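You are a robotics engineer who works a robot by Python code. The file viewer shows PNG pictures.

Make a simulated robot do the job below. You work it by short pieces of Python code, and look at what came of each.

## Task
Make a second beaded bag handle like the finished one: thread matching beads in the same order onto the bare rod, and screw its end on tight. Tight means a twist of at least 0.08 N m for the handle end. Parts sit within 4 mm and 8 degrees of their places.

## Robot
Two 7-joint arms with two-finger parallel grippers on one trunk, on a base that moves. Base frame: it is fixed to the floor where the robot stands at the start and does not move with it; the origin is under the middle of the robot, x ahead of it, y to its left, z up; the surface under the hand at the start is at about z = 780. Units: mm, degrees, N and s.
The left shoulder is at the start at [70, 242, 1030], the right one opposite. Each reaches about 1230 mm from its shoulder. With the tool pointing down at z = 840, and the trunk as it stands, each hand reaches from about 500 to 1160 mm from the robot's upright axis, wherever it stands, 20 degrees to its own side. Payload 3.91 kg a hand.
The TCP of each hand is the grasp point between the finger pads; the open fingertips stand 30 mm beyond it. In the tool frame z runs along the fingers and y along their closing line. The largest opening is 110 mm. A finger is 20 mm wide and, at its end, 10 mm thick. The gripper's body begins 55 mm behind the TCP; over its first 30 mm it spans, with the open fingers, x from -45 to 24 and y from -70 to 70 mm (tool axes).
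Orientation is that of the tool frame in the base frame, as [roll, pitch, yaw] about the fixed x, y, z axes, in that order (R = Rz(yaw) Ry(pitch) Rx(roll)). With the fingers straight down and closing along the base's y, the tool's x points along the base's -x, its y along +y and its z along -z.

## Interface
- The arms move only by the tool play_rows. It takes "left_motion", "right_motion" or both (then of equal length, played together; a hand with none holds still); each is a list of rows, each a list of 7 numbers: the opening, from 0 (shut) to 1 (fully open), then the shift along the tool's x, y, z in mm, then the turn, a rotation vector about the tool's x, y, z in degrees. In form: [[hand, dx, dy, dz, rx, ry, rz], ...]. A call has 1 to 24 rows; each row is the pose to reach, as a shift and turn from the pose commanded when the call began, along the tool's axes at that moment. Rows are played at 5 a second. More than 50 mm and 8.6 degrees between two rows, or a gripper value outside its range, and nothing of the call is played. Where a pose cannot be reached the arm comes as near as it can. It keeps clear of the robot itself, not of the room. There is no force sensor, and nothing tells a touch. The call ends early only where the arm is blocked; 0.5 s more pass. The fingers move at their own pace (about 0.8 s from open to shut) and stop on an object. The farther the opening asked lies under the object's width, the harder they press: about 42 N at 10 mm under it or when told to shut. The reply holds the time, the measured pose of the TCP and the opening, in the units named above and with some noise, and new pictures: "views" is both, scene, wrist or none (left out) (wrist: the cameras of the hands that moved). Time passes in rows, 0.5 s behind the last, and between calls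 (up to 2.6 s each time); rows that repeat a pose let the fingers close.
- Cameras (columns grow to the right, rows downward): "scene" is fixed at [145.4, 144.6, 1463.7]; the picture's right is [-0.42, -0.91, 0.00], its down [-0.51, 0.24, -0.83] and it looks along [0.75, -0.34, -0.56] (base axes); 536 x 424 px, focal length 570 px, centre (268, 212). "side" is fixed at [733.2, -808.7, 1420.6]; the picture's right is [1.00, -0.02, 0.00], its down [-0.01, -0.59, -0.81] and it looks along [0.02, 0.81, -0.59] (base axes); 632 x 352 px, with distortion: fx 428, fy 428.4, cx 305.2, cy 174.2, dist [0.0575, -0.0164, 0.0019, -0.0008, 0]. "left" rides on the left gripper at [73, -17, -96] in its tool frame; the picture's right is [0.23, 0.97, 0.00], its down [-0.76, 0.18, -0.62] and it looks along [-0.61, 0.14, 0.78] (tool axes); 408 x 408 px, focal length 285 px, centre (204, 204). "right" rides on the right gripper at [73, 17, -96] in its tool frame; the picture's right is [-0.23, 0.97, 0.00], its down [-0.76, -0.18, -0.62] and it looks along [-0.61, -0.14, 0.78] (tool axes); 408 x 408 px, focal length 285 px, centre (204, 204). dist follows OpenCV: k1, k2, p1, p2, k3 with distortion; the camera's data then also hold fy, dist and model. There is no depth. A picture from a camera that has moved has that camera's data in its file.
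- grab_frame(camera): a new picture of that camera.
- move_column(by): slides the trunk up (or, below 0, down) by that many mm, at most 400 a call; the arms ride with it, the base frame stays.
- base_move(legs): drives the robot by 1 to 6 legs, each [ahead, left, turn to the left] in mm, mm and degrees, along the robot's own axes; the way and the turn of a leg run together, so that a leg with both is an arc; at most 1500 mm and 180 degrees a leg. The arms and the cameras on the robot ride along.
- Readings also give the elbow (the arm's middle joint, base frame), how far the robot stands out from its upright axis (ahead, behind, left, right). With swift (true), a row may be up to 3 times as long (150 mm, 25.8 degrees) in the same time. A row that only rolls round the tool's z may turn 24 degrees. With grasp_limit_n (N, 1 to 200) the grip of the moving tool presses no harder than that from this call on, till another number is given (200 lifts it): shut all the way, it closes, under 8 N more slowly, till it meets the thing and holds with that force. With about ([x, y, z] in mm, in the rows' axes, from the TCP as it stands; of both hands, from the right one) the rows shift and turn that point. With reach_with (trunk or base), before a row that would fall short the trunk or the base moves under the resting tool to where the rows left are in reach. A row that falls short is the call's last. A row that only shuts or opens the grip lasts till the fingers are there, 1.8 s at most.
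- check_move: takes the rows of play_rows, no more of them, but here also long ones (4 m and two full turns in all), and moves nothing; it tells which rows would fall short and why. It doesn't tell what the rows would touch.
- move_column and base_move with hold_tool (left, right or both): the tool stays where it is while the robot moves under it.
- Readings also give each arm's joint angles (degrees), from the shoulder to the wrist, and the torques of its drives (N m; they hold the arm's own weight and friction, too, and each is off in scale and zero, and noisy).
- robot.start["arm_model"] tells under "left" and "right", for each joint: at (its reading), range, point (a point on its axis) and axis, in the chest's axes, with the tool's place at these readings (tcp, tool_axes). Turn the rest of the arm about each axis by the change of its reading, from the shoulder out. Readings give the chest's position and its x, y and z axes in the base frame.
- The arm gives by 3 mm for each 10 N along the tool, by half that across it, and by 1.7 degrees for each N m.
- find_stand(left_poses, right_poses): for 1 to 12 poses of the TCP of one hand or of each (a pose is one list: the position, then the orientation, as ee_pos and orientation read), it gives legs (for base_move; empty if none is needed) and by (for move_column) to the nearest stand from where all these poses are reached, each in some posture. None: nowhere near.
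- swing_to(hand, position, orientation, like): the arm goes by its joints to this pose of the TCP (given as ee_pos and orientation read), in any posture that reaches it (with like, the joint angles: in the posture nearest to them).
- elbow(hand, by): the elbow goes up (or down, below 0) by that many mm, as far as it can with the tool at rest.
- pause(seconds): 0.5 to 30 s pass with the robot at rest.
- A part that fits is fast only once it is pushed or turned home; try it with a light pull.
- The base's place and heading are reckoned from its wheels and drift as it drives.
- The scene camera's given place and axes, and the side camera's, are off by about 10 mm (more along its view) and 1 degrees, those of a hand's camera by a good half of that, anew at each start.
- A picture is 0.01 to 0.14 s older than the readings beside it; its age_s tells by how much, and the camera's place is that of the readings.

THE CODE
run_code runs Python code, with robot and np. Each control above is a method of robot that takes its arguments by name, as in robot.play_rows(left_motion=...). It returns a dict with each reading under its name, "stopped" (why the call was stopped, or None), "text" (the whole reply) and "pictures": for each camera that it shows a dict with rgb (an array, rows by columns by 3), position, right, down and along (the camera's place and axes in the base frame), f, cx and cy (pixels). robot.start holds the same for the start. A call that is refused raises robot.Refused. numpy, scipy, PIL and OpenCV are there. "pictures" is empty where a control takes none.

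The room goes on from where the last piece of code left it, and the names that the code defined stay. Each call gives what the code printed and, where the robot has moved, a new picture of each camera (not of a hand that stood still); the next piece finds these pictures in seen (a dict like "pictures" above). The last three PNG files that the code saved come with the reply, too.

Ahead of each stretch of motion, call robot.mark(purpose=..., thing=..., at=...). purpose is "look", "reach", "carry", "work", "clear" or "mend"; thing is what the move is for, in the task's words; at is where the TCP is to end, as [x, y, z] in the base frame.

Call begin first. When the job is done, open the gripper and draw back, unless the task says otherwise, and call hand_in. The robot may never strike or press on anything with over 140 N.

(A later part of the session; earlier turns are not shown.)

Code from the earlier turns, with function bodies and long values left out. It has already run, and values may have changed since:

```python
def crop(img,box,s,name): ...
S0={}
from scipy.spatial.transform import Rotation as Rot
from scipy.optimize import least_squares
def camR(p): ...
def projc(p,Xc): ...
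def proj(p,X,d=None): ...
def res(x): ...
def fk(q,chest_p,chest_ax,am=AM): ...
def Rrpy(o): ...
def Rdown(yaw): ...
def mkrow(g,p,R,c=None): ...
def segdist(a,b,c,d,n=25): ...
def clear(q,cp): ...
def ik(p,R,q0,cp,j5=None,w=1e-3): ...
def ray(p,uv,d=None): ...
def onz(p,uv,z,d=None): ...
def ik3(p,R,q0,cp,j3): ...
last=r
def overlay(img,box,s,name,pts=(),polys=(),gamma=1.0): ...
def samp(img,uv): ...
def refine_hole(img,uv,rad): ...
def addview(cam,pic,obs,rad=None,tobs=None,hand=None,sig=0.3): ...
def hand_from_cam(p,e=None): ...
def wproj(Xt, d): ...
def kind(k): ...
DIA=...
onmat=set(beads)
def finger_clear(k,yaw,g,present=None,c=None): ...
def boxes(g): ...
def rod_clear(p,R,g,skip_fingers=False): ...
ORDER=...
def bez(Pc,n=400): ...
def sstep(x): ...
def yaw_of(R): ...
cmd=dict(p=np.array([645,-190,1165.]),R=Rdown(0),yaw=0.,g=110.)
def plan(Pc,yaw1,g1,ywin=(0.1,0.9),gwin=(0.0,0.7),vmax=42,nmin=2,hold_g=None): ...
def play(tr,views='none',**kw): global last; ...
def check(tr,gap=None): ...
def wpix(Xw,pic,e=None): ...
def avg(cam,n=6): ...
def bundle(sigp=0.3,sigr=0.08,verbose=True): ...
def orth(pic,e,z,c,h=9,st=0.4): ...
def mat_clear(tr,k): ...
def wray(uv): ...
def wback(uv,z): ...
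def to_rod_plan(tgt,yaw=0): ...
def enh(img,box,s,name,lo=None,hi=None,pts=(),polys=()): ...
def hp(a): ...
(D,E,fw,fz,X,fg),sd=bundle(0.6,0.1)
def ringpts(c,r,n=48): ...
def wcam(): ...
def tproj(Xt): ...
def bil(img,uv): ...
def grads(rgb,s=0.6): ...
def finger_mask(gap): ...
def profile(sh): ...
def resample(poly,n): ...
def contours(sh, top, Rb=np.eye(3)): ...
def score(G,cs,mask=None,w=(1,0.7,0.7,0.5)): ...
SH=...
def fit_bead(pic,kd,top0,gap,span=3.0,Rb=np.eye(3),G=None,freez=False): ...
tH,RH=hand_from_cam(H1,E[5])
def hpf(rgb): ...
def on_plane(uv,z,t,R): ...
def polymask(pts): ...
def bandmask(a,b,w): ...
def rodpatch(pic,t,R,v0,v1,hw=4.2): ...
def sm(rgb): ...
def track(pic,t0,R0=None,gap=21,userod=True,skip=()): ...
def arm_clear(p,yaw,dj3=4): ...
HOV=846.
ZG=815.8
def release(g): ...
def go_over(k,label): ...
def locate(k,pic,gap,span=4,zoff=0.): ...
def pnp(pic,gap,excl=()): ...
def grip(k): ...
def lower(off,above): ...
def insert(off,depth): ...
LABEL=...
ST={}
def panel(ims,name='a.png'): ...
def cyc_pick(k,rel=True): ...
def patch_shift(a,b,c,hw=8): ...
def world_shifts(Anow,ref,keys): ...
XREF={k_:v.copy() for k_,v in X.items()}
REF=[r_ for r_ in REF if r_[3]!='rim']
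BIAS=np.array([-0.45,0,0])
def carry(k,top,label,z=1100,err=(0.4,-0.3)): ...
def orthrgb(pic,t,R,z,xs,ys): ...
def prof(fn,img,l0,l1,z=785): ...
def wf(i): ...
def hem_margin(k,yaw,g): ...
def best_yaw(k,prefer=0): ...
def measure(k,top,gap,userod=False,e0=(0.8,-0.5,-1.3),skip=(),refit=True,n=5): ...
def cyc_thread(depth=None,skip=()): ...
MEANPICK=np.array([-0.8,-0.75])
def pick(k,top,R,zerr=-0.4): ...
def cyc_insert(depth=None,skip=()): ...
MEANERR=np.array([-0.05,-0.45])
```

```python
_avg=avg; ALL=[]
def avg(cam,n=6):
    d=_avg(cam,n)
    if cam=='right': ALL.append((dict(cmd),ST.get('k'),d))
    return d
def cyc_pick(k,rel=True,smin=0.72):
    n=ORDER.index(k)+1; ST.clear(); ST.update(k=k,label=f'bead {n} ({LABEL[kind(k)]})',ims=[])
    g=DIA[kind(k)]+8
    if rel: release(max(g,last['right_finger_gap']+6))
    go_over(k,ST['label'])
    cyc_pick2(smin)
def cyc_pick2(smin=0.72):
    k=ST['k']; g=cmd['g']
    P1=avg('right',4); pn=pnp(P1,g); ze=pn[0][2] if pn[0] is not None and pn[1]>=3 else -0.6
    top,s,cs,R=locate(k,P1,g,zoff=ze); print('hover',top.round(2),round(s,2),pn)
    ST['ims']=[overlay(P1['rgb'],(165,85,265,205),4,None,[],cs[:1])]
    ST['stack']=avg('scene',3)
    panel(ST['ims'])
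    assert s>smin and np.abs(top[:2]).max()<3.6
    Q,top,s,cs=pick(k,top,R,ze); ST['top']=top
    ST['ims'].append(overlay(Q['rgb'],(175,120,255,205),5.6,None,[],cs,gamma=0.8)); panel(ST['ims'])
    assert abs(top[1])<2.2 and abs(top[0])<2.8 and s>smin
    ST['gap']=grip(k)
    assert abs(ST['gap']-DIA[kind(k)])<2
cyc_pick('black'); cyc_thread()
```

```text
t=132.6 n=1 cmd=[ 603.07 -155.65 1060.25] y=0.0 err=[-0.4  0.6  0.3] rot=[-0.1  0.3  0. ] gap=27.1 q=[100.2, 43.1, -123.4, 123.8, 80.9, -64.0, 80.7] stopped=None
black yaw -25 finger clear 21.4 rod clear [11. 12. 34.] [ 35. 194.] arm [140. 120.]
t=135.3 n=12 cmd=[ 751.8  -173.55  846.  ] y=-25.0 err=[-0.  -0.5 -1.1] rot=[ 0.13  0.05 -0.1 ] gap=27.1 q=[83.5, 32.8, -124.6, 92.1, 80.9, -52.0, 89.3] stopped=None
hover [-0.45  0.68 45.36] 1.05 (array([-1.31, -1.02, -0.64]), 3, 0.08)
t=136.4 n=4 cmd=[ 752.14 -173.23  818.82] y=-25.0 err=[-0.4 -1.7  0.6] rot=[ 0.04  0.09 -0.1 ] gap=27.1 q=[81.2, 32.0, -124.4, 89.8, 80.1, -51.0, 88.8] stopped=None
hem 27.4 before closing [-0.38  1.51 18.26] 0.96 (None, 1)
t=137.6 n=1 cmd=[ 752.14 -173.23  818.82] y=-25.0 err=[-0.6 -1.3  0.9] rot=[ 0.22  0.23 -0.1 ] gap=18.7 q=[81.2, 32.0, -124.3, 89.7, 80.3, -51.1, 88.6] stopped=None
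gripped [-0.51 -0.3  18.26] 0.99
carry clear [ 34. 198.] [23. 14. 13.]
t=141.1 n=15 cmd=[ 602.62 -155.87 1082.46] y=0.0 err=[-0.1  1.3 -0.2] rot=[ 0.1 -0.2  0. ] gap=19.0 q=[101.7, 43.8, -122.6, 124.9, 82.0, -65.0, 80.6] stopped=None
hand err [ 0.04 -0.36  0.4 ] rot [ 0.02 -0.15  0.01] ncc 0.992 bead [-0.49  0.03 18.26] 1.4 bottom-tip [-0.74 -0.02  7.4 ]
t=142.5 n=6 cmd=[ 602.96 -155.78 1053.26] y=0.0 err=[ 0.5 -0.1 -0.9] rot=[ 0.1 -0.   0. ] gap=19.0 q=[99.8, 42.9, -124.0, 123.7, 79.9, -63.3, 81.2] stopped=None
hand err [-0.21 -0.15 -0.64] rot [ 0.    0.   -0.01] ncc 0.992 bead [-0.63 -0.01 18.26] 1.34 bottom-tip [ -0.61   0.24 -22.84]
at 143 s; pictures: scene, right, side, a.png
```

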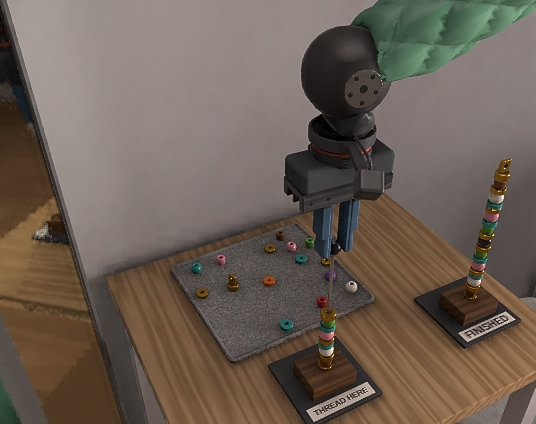

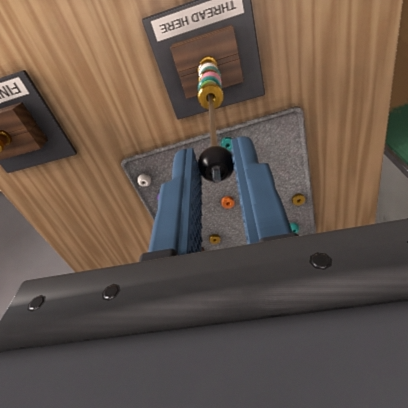

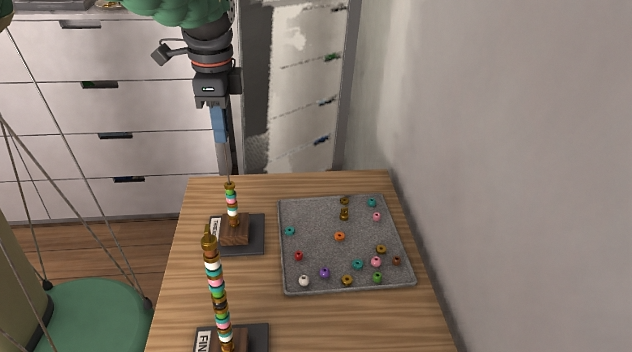

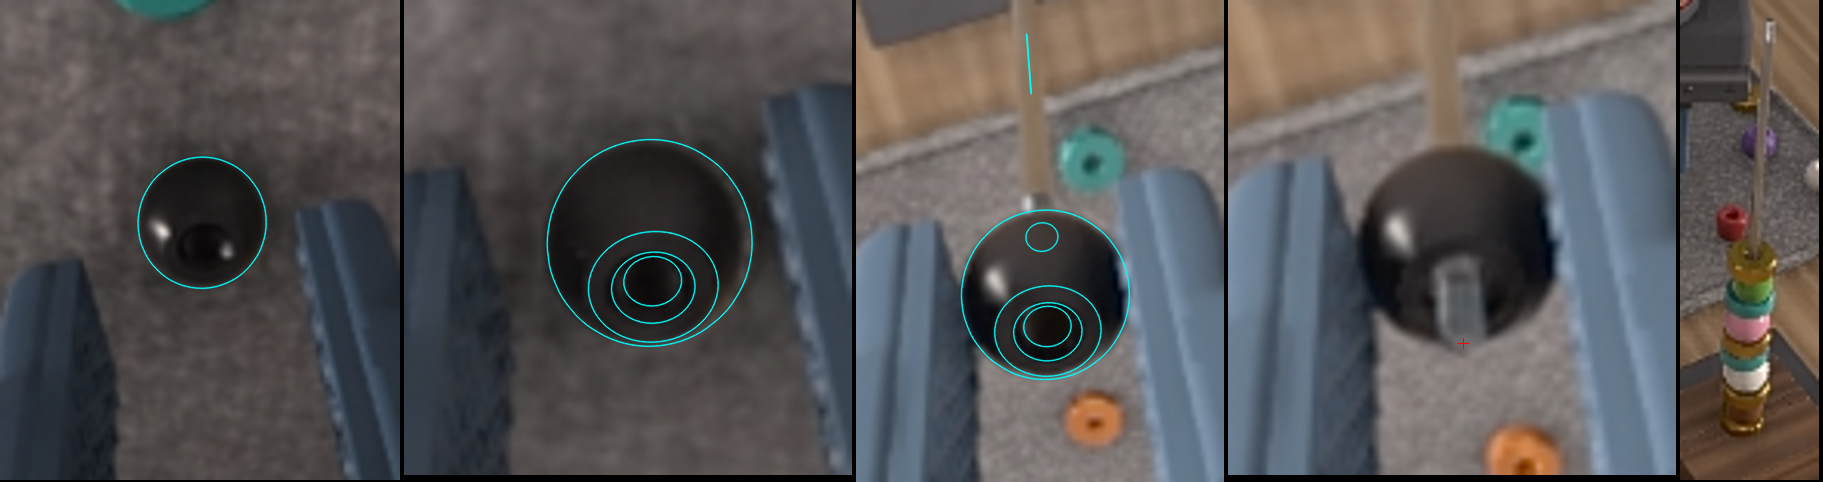

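```python
cyc_pick('goldD'); cyc_thread()
```

```text
t=143.2 n=1 cmd=[ 602.96 -155.78 1053.26] y=0.0 err=[-1.6 -0.7 -0.5] rot=[ 0.1  0.1 -0. ] gap=28.0 q=[99.9, 42.9, -124.0, 123.7, 80.0, -63.3, 81.1] stopped=None
goldD yaw -75 finger clear 24.7 rod clear [12. 11. 10.] [ 10. 204.] arm [174. 204.]
Traceback (most recent call last):
  File "code45", line 1, in <module>
    cyc_pick('goldD'); cyc_thread()
    ~~~~~~~~^^^^^^^^^
  File "code44", line 11, in cyc_pick
    go_over(k,ST['label'])
    ~~~~~~~^^^^^^^^^^^^^^^
  File "code29", line 26, in go_over
    play(tr,views='wrist')
    ~~~~^^^^^^^^^^^^^^^^^^
  File "code12", line 49, in play
    r=robot.play_rows(right_motion=rows,views=views,**kw); last=r
Refused: row 11 steps farther than a row can; nothing moved
at 143 s; pictures: scene, right, side
```

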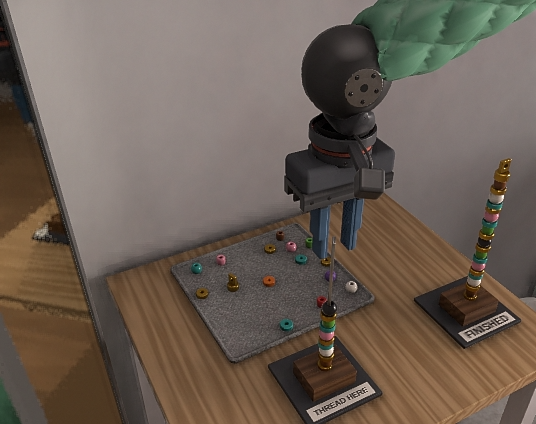

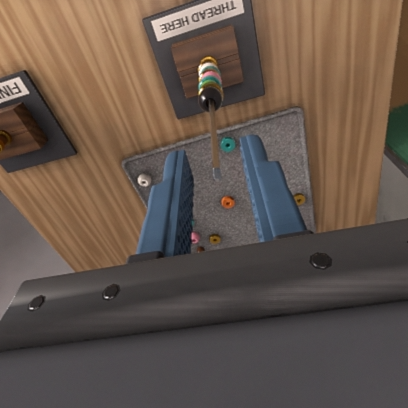

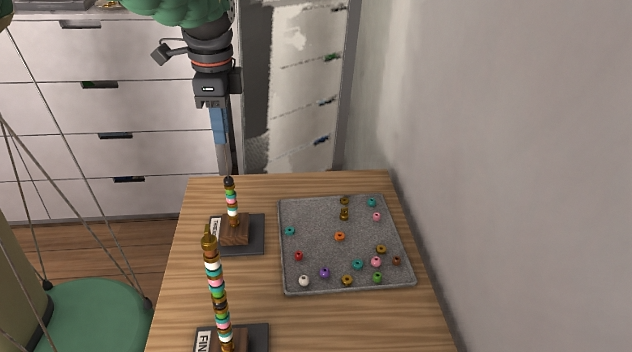

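```python
T=avg('right',8); tT,RT,_,nf,_=track(T,cmd['p'],gap=28,userod=False)
enh(T['rgb'],(200,155,235,195),22,'b.png',50,160,polys=[tproj((ringpts(X['rodtop']-[0,0,dz],2)-tT)@RT) for dz in (0,10)])
def trap(x,a=0.2):
    tf=np.linspace(0,1,201); vv=np.minimum(np.clip(tf/a,0,1),np.clip((1-tf)/a,0,1)); s=np.cumsum(vv); s=(s-s[0])/(s[-1]-s[0]); return np.interp(x,tf,s)
def plan(Pc,yaw1,g1,ywin=(0.1,0.9),gwin=(0.0,0.7),vmax=42,nmin=2):
    path=bez([cmd['p']]+list(Pc)); sl=np.r_[0,np.cumsum(np.linalg.norm(np.diff(path,axis=0),axis=1))]; L=max(sl[-1],1e-6)
    tf=np.linspace(0,1,401); a=0.3; vv=np.minimum(sstep(tf/a),sstep((1-tf)/a)); ss=np.cumsum(vv); ss=(ss-ss[0])/(ss[-1]-ss[0])
    t0,t1=np.interp(ywin,ss,tf); t0-=0.04; t1+=0.04
    for N in range(nmin,25):
        tt=np.arange(N+1)/N; f=np.interp(tt,tf,ss)
        Pp=np.stack([np.interp(f*L,sl,path[:,i]) for i in range(3)],1); Pp[-1]=path[-1]
        Y=cmd['yaw']+(yaw1-cmd['yaw'])*trap((tt-t0)/(t1-t0))
        if np.linalg.norm(np.diff(Pp,axis=0),axis=1).max()<=vmax and np.abs(np.diff(Y)).max()<=8.3: break
    else: raise RuntimeError('too long')
    G=cmd['g']+(g1-cmd['g'])*sstep((f-gwin[0])/(gwin[1]-gwin[0]))
    return [(G[i],Pp[i],Y[i]) for i in range(1,N+1)]
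def go_over(k,label):
    y,fc,rc=best_yaw(k); b=X[k]; p=cmd['p']; g=DIA[kind(k)]+8
    xy=b[:2]+np.array([0.9,0.6])
    far=max(0,790-b[0])
    tr=plan([p+[34,0,20],[xy[0]+far*0.5,xy[1],1085],[xy[0]+far*0.3,xy[1],960],[*xy,900],[*xy,HOV]],y,g,ywin=(0.12,0.93))
    c=np.array([rod_clear(pp,Rdown(yy),gg) for gg,pp,yy in tr]); ac=arm_clear(np.r_[xy,ZG],y)
    away=np.array([np.linalg.norm(pp[:2]-p[:2])>45 for gg,pp,yy in tr])
    print(k,'yaw',y,'finger clear',round(fc,1),'rod clear',c[~away,0].round(),c[away].min(0).round(),'arm',ac)
    assert c[:,0].min()>8 and c[away,0].min()>24 and c[:,1].min()>30 and ac.min()>80
    robot.mark(purpose="reach",thing=label,at=[float(b[0]),float(b[1]),ZG])
    play(tr,views='wrist')
def carry(k,top,label,z=1100):
    err=(0.1,-0.4)
    tgt=np.array([X['rodtop'][0]+top[0]-err[0]+BIAS[0],X['rodtop'][1]-err[1],z])
    p0=cmd['p']; d=p0[:2]-tgt[:2]; u=d/np.linalg.norm(d); far=max(0,790-p0[0])
    tr=plan([[p0[0],p0[1],900],[p0[0]+far*0.5,p0[1],1010],[*(tgt[:2]+d*0.85+[far*0.4,0]),1145],[*(tgt[:2]+u*10),1140],[*tgt[:2],1125],tgt],0,0,ywin=(0.09,0.88))
    c=np.array([rod_clear(pp,Rdown(yy),20) for gg,pp,yy in tr]); away=np.array([np.linalg.norm(pp[:2]-tgt[:2])>25 for gg,pp,yy in tr])
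    print('carry clear',c[away].min(0).round(),c[~away,0].round())
    assert c[away,0].min()>22 and c[:,1].min()>30 and c[:,0].min()>8
    robot.mark(purpose="carry",thing=label+" onto the rod",at=[float(tgt[0]),float(tgt[1]),1056.])
    play(tr,views='wrist')
cyc_pick('goldD',rel=False); cyc_thread()
```

```text
goldD yaw -75 finger clear 24.7 rod clear [12. 11. 10. 28.] [ 53. 224.] arm [174. 204.]
t=147.6 n=18 cmd=[842.18 -57.51 846.  ] y=-75.0 err=[ 2.1 -1.1 -0.3] rot=[ 0.12 -0.07 -0.  ] gap=28.0 q=[80.3, 19.3, -119.5, 74.5, 88.7, -55.6, 133.2] stopped=None
hover [ 2.   -0.71 53.3 ] 1.16 (None, 1)
t=148.8 n=4 cmd=[841.76 -56.44 817.6 ] y=-75.0 err=[ 0.3 -0.5  1.1] rot=[ 0.12 -0.07 -0.  ] gap=28.0 q=[78.5, 18.1, -120.3, 72.1, 88.6, -54.1, 132.5] stopped=None
hem 2.4 before closing [ 0.71  0.84 24.96] 1.1 (None, 0)
t=150.0 n=1 cmd=[841.76 -56.44 817.6 ] y=-75.0 err=[ 0.  -0.1  1.2] rot=[0.07 0.12 0.1 ] gap=19.9 q=[78.4, 18.1, -120.2, 71.9, 88.8, -54.3, 132.4] stopped=None
gripped [ 0.16  0.43 24.96] 1.09
carry clear [ 47. 229.] [32. 18. 12. 11.]
t=154.5 n=18 cmd=[ 603.58 -155.77 1080.86] y=0.0 err=[-0.4 -0.4  1.6] rot=[-0.   0.2  0. ] gap=19.9 q=[100.5, 44.1, -121.7, 124.5, 81.9, -65.7, 80.2] stopped=None
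hand err [ 0.35 -0.97  1.07] rot [-0.05  0.23 -0.04] ncc 0.994 bead [ 0.14  0.23 24.96] 1.25 bottom-tip [-0.32 -0.38  8.07]
t=155.8 n=5 cmd=[ 603.67 -155.82 1057.78] y=0.0 err=[0.8 0.5 0.9] rot=[ 0.   0.2 -0.1] gap=19.9 q=[99.2, 43.3, -122.9, 123.6, 80.1, -64.2, 80.7] stopped=None
hand err [ 0.32 -0.74  0.21] rot [-0.02  0.21 -0.05] ncc 0.992 bead [ 0.19  0.27 24.96] 1.22 bottom-tip [ -0.3   -0.13 -15.86]
at 156 s; pictures: scene, right, side, b.png, a.png
```

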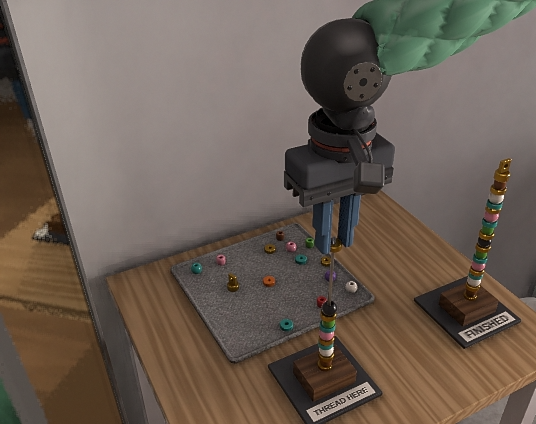

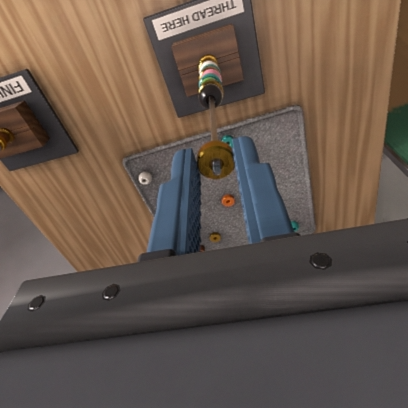

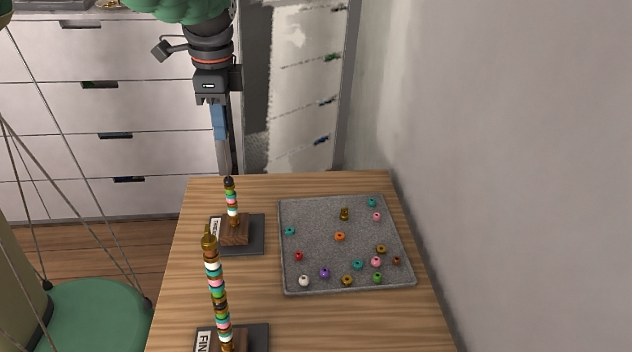

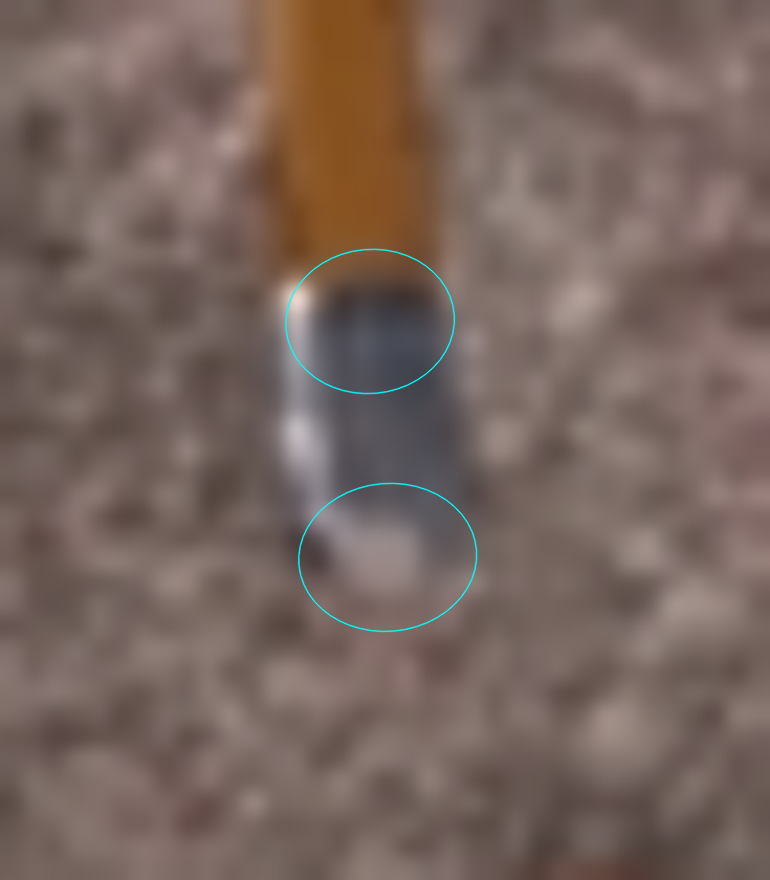

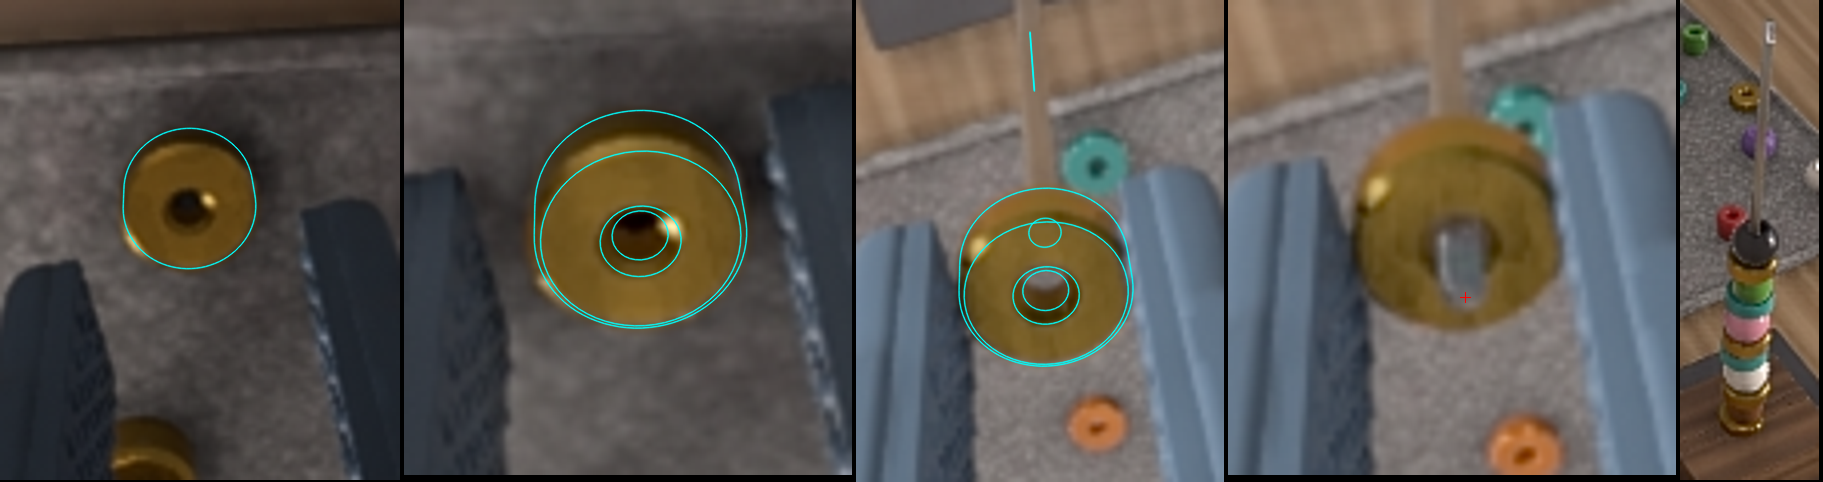

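```python
for j in ORDER[11:]:
    y=best_yaw(j)[0]; print(j,y,arm_clear(np.r_[X[j][:2],818],y,0),arm_clear(np.r_[X[j][:2],818],y,4))
cyc_pick('greenA'); cyc_thread()
```

```text
greenA 45 [277. 143.] [277. 134.]
tealA 0 [242. 138.] [241. 128.]
pinkB 40 [260. 153.] [259. 143.]
goldA 30 [250. 170.] [249. 159.]
tealD -30 [104. 132.] [103. 120.]
whiteA 0 [193.  73.] [193.  66.]
goldB -80 [249. 116.] [248. 107.]
brownA -5 [274. 168.] [272. 158.]
t=156.4 n=1 cmd=[ 603.67 -155.82 1057.78] y=0.0 err=[-0.8 -0.2  0.1] rot=[-0.   0.3  0. ] gap=25.8 q=[99.1, 43.4, -122.9, 123.7, 80.1, -64.2, 80.7] stopped=None
greenA yaw 45 finger clear 9.3 rod clear [11.  9. 17.] [ 46. 148.] arm [276. 133.]
t=160.3 n=16 cmd=[ 880.73 -283.03  846.  ] y=45.0 err=[0.8 0.4 0.9] rot=[-0.14  0.   -0.1 ] gap=25.9 q=[80.9, 33.1, -120.1, 71.5, 93.3, -53.9, -5.3] stopped=None
hover [ 0.27 -0.9  48.16] 1.0 (array([-1.03,  0.01,  0.36]), 4, 0.36)
t=162.2 n=4 cmd=[ 880.79 -283.2   819.12] y=45.0 err=[-0.1 -0.5 -0.2] rot=[-0.07  0.07 -0.1 ] gap=29.0 q=[78.4, 32.1, -119.4, 68.8, 93.0, -53.0, -6.4] stopped=None
hem -10.0 before closing [-0.28 -0.14 20.56] 0.99 (array([-0.93, -0.7 , -0.36]), 2, 0.05)
t=163.4 n=1 cmd=[ 880.79 -283.2   819.12] y=45.0 err=[ 2.   1.3 -0.9] rot=[-0.07  0.07 -0.1 ] gap=15.3 q=[78.3, 32.0, -119.3, 68.7, 93.0, -53.1, -6.5] stopped=None
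gripped [-0.01 -0.33 20.56] 0.97
carry clear [ 49. 150.] [35. 20. 14. 13.]
t=167.5 n=18 cmd=[ 603.42 -155.77 1082.66] y=0.0 err=[ 0.6 -1.7  0.3] rot=[-0.   0.2  0.1] gap=15.3 q=[101.2, 43.7, -122.6, 124.4, 82.1, -64.9, 80.0] stopped=None
hand err [ 1.2  -0.45  0.61] rot [0.02 0.15 0.22] ncc 0.993 bead [-0.05 -0.   20.56] 1.33 bottom-tip [ 0.6  -0.04  7.61]
t=168.9 n=6 cmd=[ 603.06 -155.73 1055.34] y=0.0 err=[0.9 0.6 0.6] rot=[-0.   0.2  0.1] gap=15.3 q=[98.8, 43.2, -123.1, 123.4, 79.7, -63.9, 80.6] stopped=None
hand err [ 0.99 -0.77  0.48] rot [-0.    0.19  0.23] ncc 0.99 bead [-0.05  0.03 20.56] 1.29 bottom-tip [  0.01  -0.29 -19.83]
at 169 s; pictures: scene, right, side, a.png
```

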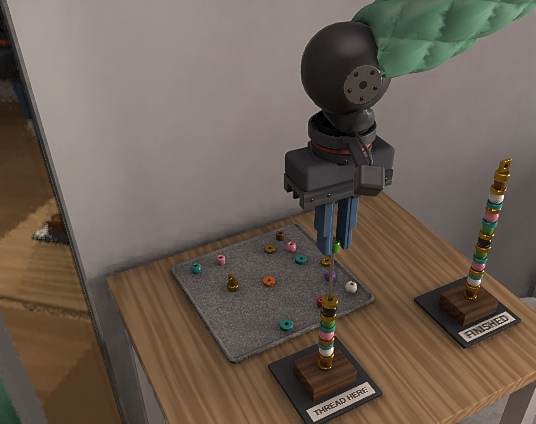

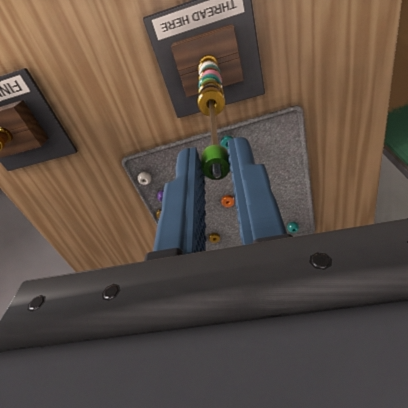

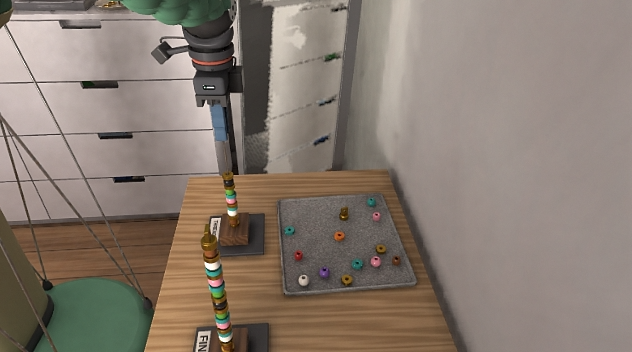

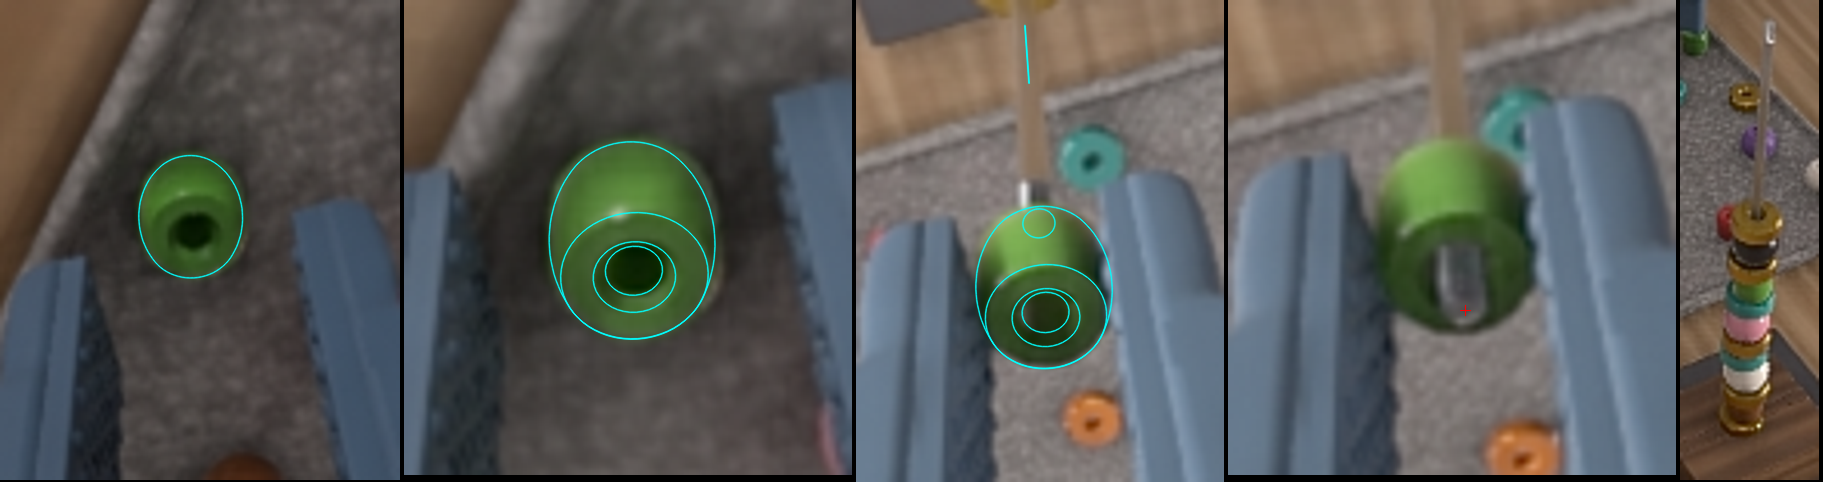

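```python
cyc_pick('tealA'); cyc_thread()
```

```text
t=169.5 n=1 cmd=[ 603.06 -155.73 1055.34] y=0.0 err=[0.6 0.8 0.1] rot=[-0.   0.2  0.1] gap=29.5 q=[98.8, 43.2, -123.1, 123.3, 79.7, -63.9, 80.5] stopped=None
tealA yaw 0 finger clear 9.9 rod clear [12. 11. 25.] [ 61. 168.] arm [241. 128.]
t=172.7 n=14 cmd=[ 848.67 -248.14  846.  ] y=0.0 err=[ 1.4 -1.7  0.2] rot=[0.1 0.3 0.1] gap=29.5 q=[81.9, 32.9, -121.9, 77.1, 90.8, -52.9, 45.7] stopped=None
hover [-0.58  1.35 53.41] 1.1 (array([-0.91, -2.03, -0.49]), 4, 0.13)
t=173.9 n=4 cmd=[ 848.67 -247.58  817.54] y=0.0 err=[ 0.9 -0.2  0.9] rot=[0.1 0.2 0.1] gap=29.5 q=[79.4, 31.8, -121.3, 74.4, 90.4, -51.8, 44.9] stopped=None
hem 25.5 before closing [ 0.52  0.74 25.54] 1.07 (array([ 0.09, -1.85,  0.1 ]), 2, 0.11)
t=175.0 n=1 cmd=[ 848.67 -247.58  817.54] y=0.0 err=[ 0.6 -0.5  0.9] rot=[-0.   0.1  0.1] gap=19.9 q=[79.4, 31.9, -121.4, 74.5, 90.1, -51.7, 45.1] stopped=None
gripped [ 0.08 -0.03 25.54] 1.01
carry clear [ 51. 173.] [36. 20. 13. 12.]
t=178.8 n=17 cmd=[ 603.51 -155.77 1081.14] y=0.0 err=[-0.3  0.3  0.8] rot=[-0.   0.1  0.1] gap=19.9 q=[101.8, 43.6, -123.0, 124.7, 82.3, -64.8, 80.2] stopped=None
hand err [-0.2  -0.56  0.71] rot [-0.09  0.1   0.25] ncc 0.993 bead [ 0.46 -0.1  25.54] 1.2 bottom-tip [-1.18 -0.31  7.71]
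t=180.3 n=5 cmd=[ 604.16 -155.55 1058.43] y=0.0 err=[ 1.  -0.5  0.7] rot=[-0.   0.1  0.1] gap=19.9 q=[99.7, 43.0, -123.4, 123.5, 80.3, -63.8, 80.5] stopped=None
hand err [0.88 0.04 0.27] rot [-0.07  0.1   0.26] ncc 0.987 bead [ 0.5  -0.05 25.54] 1.25 bottom-tip [  0.51   0.57 -15.44]
at 180 s; pictures: scene, right, side, a.png
```

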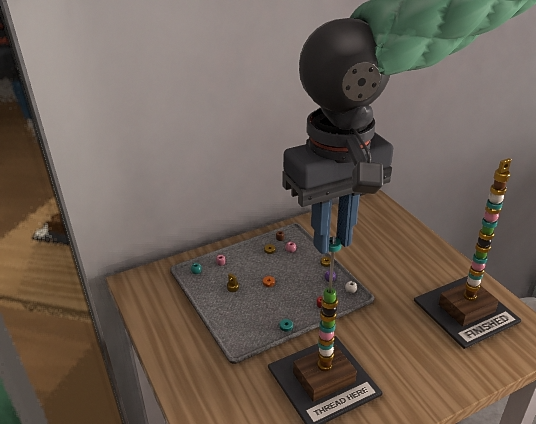

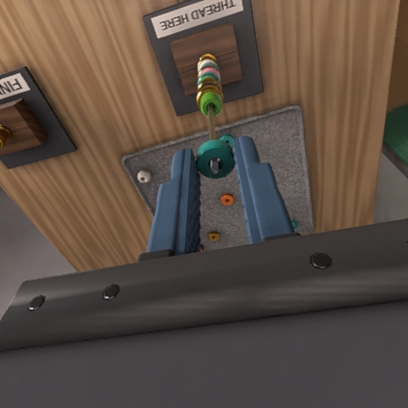

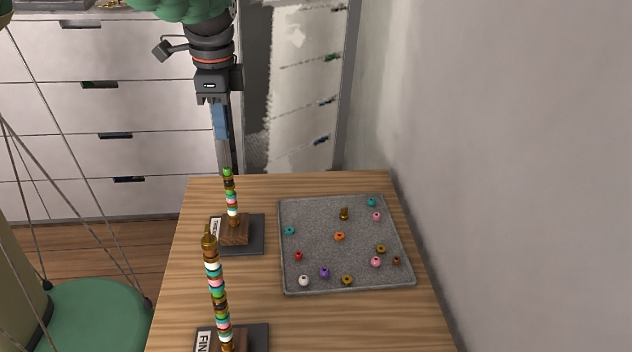

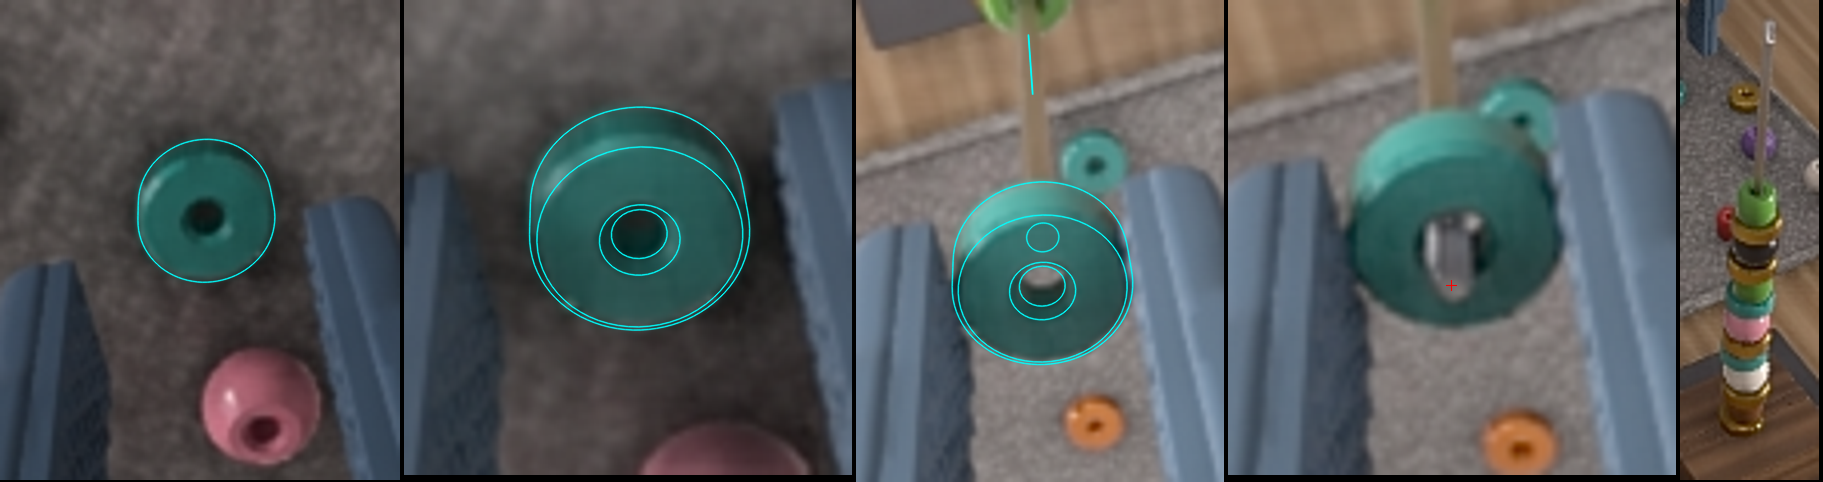

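```python
An=avg('scene',6)
w=world_shifts(An,S0['scene'],['tealD','whiteA','tealround','pinkbarrel','orange','pinkB','goldA','brownA','b1','b3','b4'])
print({j:(v[0].round(1).tolist(),round(float(v[1]),2)) for j,v in w.items()})
marks=[proj(An,[*X['rodtop'][:2],z],D['scene'])[0]+[10,0] for z in range(820,1041,10)]
a=overlay(An['rgb'],(305,225,355,385),7,None,marks,gamma=0.8)
marks=[proj(An,[*X['ftop'][:2],z],D['scene'])[0]+[10,0] for z in range(820,1071,10)]
b=overlay(An['rgb'],(455,150,525,310),7,None,marks,gamma=0.8)
panel([a,b])
```

```text
{'tealD': ([-0.1, -1.2], 0.24), 'whiteA': ([0.2, -1.2], 0.21), 'tealround': ([-0.3, -1.1], 0.17), 'pinkbarrel': ([-0.3, -1.4], 0.21), 'orange': ([0.4, -1.3], 0.17), 'pinkB': ([-0.3, -1.3], 0.15), 'goldA': ([0.3, -1.3], 0.17), 'brownA': ([0.2, -0.9], 0.12), 'b1': ([-0.1, 0.1], 0.08), 'b3': ([0.1, -0.1], 0.11), 'b4': ([-0.3, 0.1], 0.07)}
at 180 s; pictures: a.png
```

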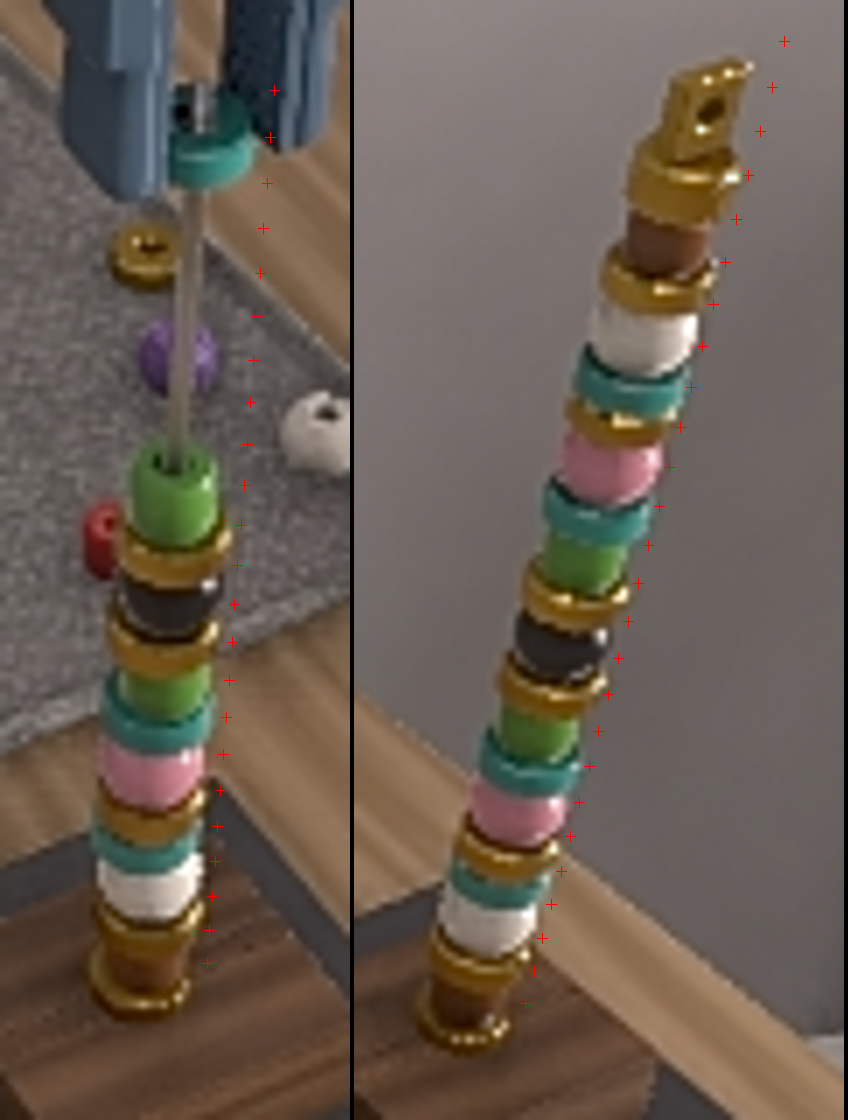

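```python
for j in onmat: X[j]=XREF[j]+[0.0,-1.25,0]
MEANERR=np.array([0.15,-0.4])
cyc_pick('pinkB'); cyc_thread()
```

```text
t=180.8 n=1 cmd=[ 604.16 -155.55 1058.43] y=0.0 err=[1.1 0.2 0.6] rot=[-0.   0.2  0.1] gap=27.2 q=[99.7, 43.1, -123.4, 123.5, 80.3, -63.8, 80.4] stopped=None
pinkB yaw 25 finger clear 9.5 rod clear [11. 10. 23.] [ 57. 178.] arm [258. 144.]
t=184.4 n=15 cmd=[ 884.08 -245.53  846.  ] y=25.0 err=[-0.5  0.5 -0.4] rot=[-0.08  0.4  -0.  ] gap=27.2 q=[81.1, 30.2, -120.6, 71.0, 93.9, -54.2, 16.6] stopped=None
hover [-0.66 -0.81 45.11] 1.24 (array([-1.23,  0.09, -1.29]), 2, 0.07)
t=186.0 n=4 cmd=[ 884.21 -245.59  818.8 ] y=25.0 err=[-0.9  0.5 -0.9] rot=[-0.08  0.4  -0.  ] gap=27.2 q=[78.6, 29.2, -120.0, 68.2, 93.5, -53.3, 15.5] stopped=None
hem 24.8 before closing [-0.49  0.2  17.96] 1.27 (None, 1)
t=187.2 n=1 cmd=[ 884.21 -245.59  818.8 ] y=25.0 err=[-0.  -1.2 -0.5] rot=[0.09 0.04 0.  ] gap=19.0 q=[78.7, 29.4, -120.0, 68.5, 93.2, -53.0, 15.8] stopped=None
gripped [-0.75  0.14 17.96] 1.21
carry clear [ 49. 184.] [34. 20. 13. 12.]
t=191.1 n=18 cmd=[ 602.67 -155.77 1082.16] y=0.0 err=[ 0.3 -0.7 -1.8] rot=[-0.1  0.1  0. ] gap=19.0 q=[101.7, 43.6, -123.1, 124.6, 82.0, -64.6, 80.4] stopped=None
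hand err [ 0.82 -1.1  -1.19] rot [-0.03  0.09  0.04] ncc 0.984 bead [-0.41 -0.05 17.96] 1.17 bottom-tip [-0.12 -0.77  5.81]
t=192.6 n=6 cmd=[ 602.72 -155.57 1054.55] y=0.0 err=[-0.8  0.9  1.7] rot=[-0.1  0.1  0.1] gap=19.0 q=[100.6, 42.7, -124.5, 123.9, 80.4, -63.1, 81.2] stopped=None
hand err [-0.85  0.05  1.33] rot [-0.04  0.08  0.06] ncc 0.973 bead [-0.46 -0.06 17.96] 1.2 bottom-tip [ -1.7    0.58 -19.27]
at 193 s; pictures: scene, right, side, a.png
```

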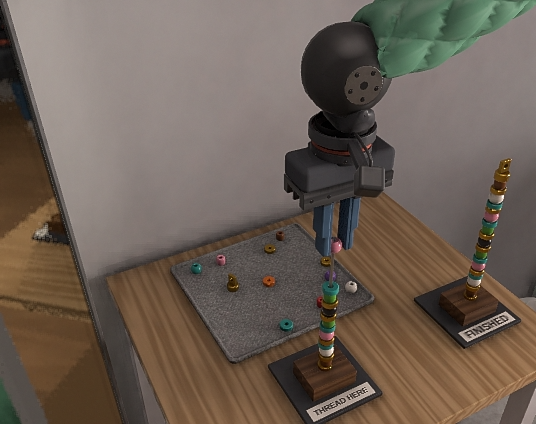

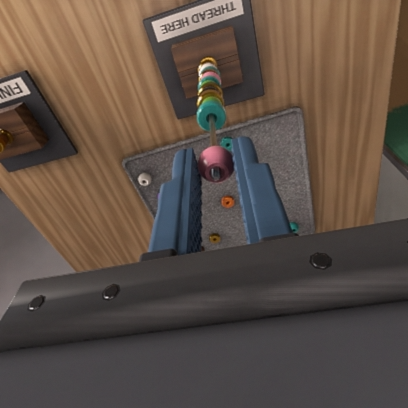

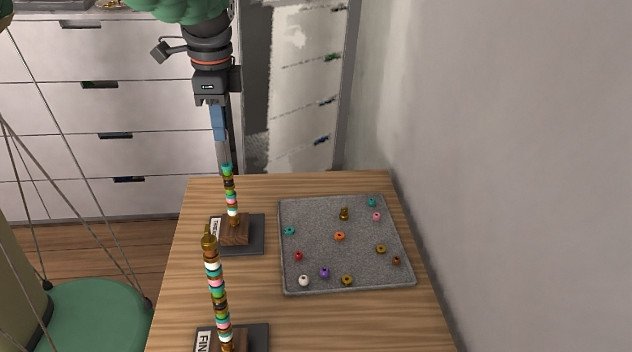

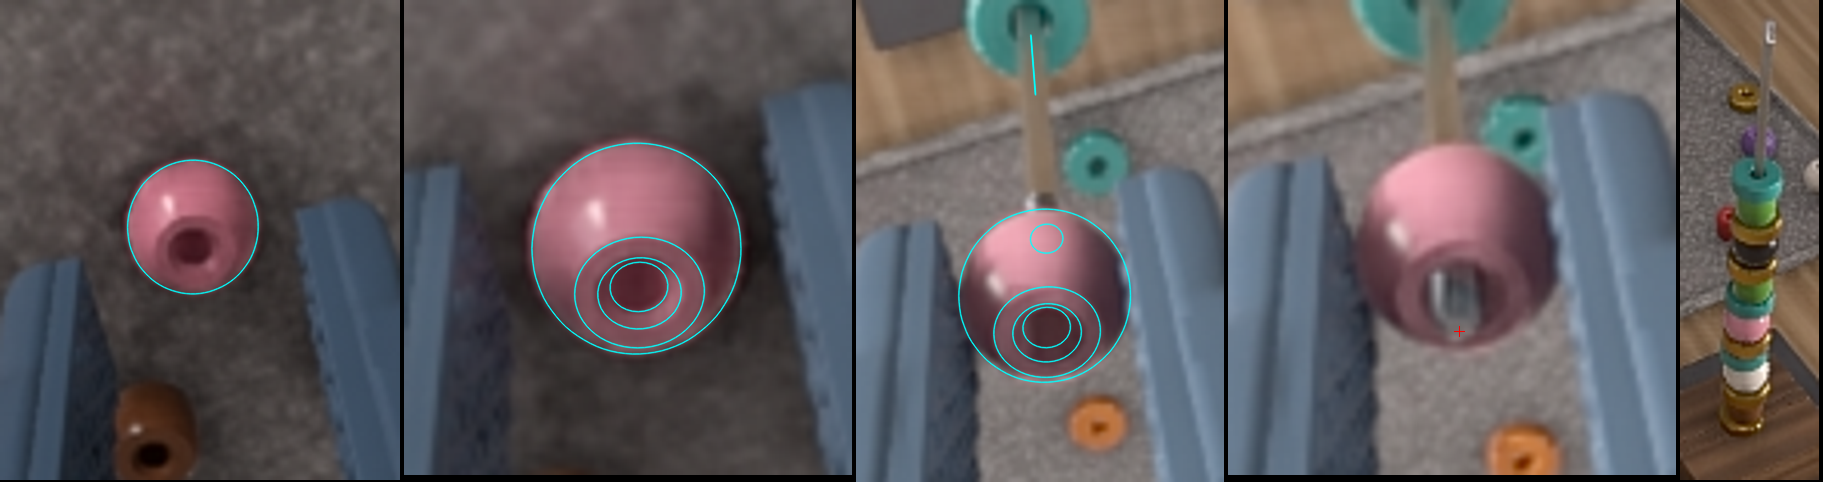

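```python
def trim(Pw,a):
    q=tproj((Pw-(tH-[0,0,25]))@RH); keep=~((q[:,0]>186)&(q[:,0]<238)&(q[:,1]>45)); return Pw[keep],a[keep]
REF=[(*trim(Pw,a),w,k_) for Pw,a,w,k_ in REF]
def stand_check(pic,gap):
    ta=track(pic,cmd['p'],gap=gap,userod=False,skip=('label','block','plate'))
    t,R=ta[:2]; I=hpf(pic['rgb']); use=[(Pw,a) for Pw,a,w,k_ in REF if k_ in('label','block','plate')]
    def res(x):
        Rz=Rot.from_rotvec([0,0,x[2]/60]).as_matrix(); c=X['rodbase']
        return np.concatenate([bil(I,tproj(((Pw-c)@Rz.T+c+[x[0],x[1],0]-t)@R))-a for Pw,a in use])
    o=least_squares(res,np.zeros(3)+.01,loss='soft_l1',f_scale=0.03,diff_step=None,jac=lambda x:np.stack([(res(x+.1*e)-res(x-.1*e))/.2 for e in np.eye(3)],1))
    print('stand shift',o.x.round(2),'table ncc',round(ta[3],3))
stand_check(ST['Hh'],19); stand_check(ST['H2'],19)
An=avg('scene',6); w=world_shifts(An,S0['scene'],['b1','b3','b4']); print({j:v[0].round(1).tolist() for j,v in w.items()})
assert all(np.abs(v[0]).max()<0.6 for v in w.values())
MEANERR=np.array([0.0,-0.35])
cyc_pick('goldA'); cyc_thread()
```

```text
stand shift [0.92 3.15 0.03] table ncc 0.528
stand shift [-0.  0.  0.] table ncc 0.994
{'b1': [-0.1, 0.1], 'b3': [0.1, -0.2], 'b4': [-0.3, 0.1]}
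t=193.4 n=1 cmd=[ 602.72 -155.57 1054.55] y=0.0 err=[-0.6 -0.6  0.4] rot=[-0.1  0.1  0. ] gap=27.9 q=[100.6, 42.7, -124.5, 123.9, 80.4, -63.1, 81.1] stopped=None
goldA yaw 0 finger clear 8.4 rod clear [11. 12. 24.] [ 58. 191.] arm [249. 163.]
t=196.7 n=15 cmd=[ 900.19 -210.37  846.  ] y=0.0 err=[-0.4 -0.3  0.2] rot=[-0.1  0.2  0. ] gap=27.9 q=[80.4, 26.9, -119.7, 67.9, 94.6, -54.9, 41.9] stopped=None
hover [-0.26  1.74 53.3 ] 1.2 (array([-1.58, -2.19,  0.6 ]), 2, 0.17)
t=197.9 n=4 cmd=[ 900.11 -209.41  817.6 ] y=0.0 err=[ 0.3 -0.8  0.3] rot=[-0.1  0.1  0.1] gap=27.9 q=[78.1, 25.4, -119.9, 64.8, 94.8, -53.4, 40.7] stopped=None
hem 31.1 before closing [-0.22  0.34 24.96] 1.18 (None, 0)
t=198.6 n=1 cmd=[ 900.11 -209.41  817.6 ] y=0.0 err=[ 0.1 -0.9  0. ] rot=[-0.   0.3  0.1] gap=20.2 q=[78.0, 25.4, -119.8, 64.6, 94.9, -53.6, 40.6] stopped=None
gripped [-0.5   0.28 24.96] 1.11
carry clear [ 49. 208.] [34. 19. 12. 11.]
t=202.4 n=18 cmd=[ 602.93 -155.77 1080.86] y=0.0 err=[ 0.1 -0.   1.1] rot=[ 0.   0.1 -0. ] gap=20.3 q=[101.9, 43.4, -123.5, 124.6, 82.1, -64.3, 80.5] stopped=None
hand err [ 0.18 -1.04  0.03] rot [-0.03  0.11  0.04] ncc 0.994 bead [-0.32  0.17 24.96] 1.24 bottom-tip [-0.6  -0.48  7.03]
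t=203.7 n=5 cmd=[ 603.18 -155.84 1058.83] y=0.0 err=[-0.7  0.4  0.6] rot=[-0.   0.1  0.1] gap=20.3 q=[99.9, 42.9, -123.9, 123.8, 80.1, -63.4, 81.1] stopped=None
hand err [-0.77 -0.4   0.02] rot [-0.04  0.1   0.05] ncc 0.992 bead [-0.3   0.24 24.96] 1.22 bottom-tip [ -1.31   0.15 -15.01]
at 204 s; pictures: scene, side, a.png
```

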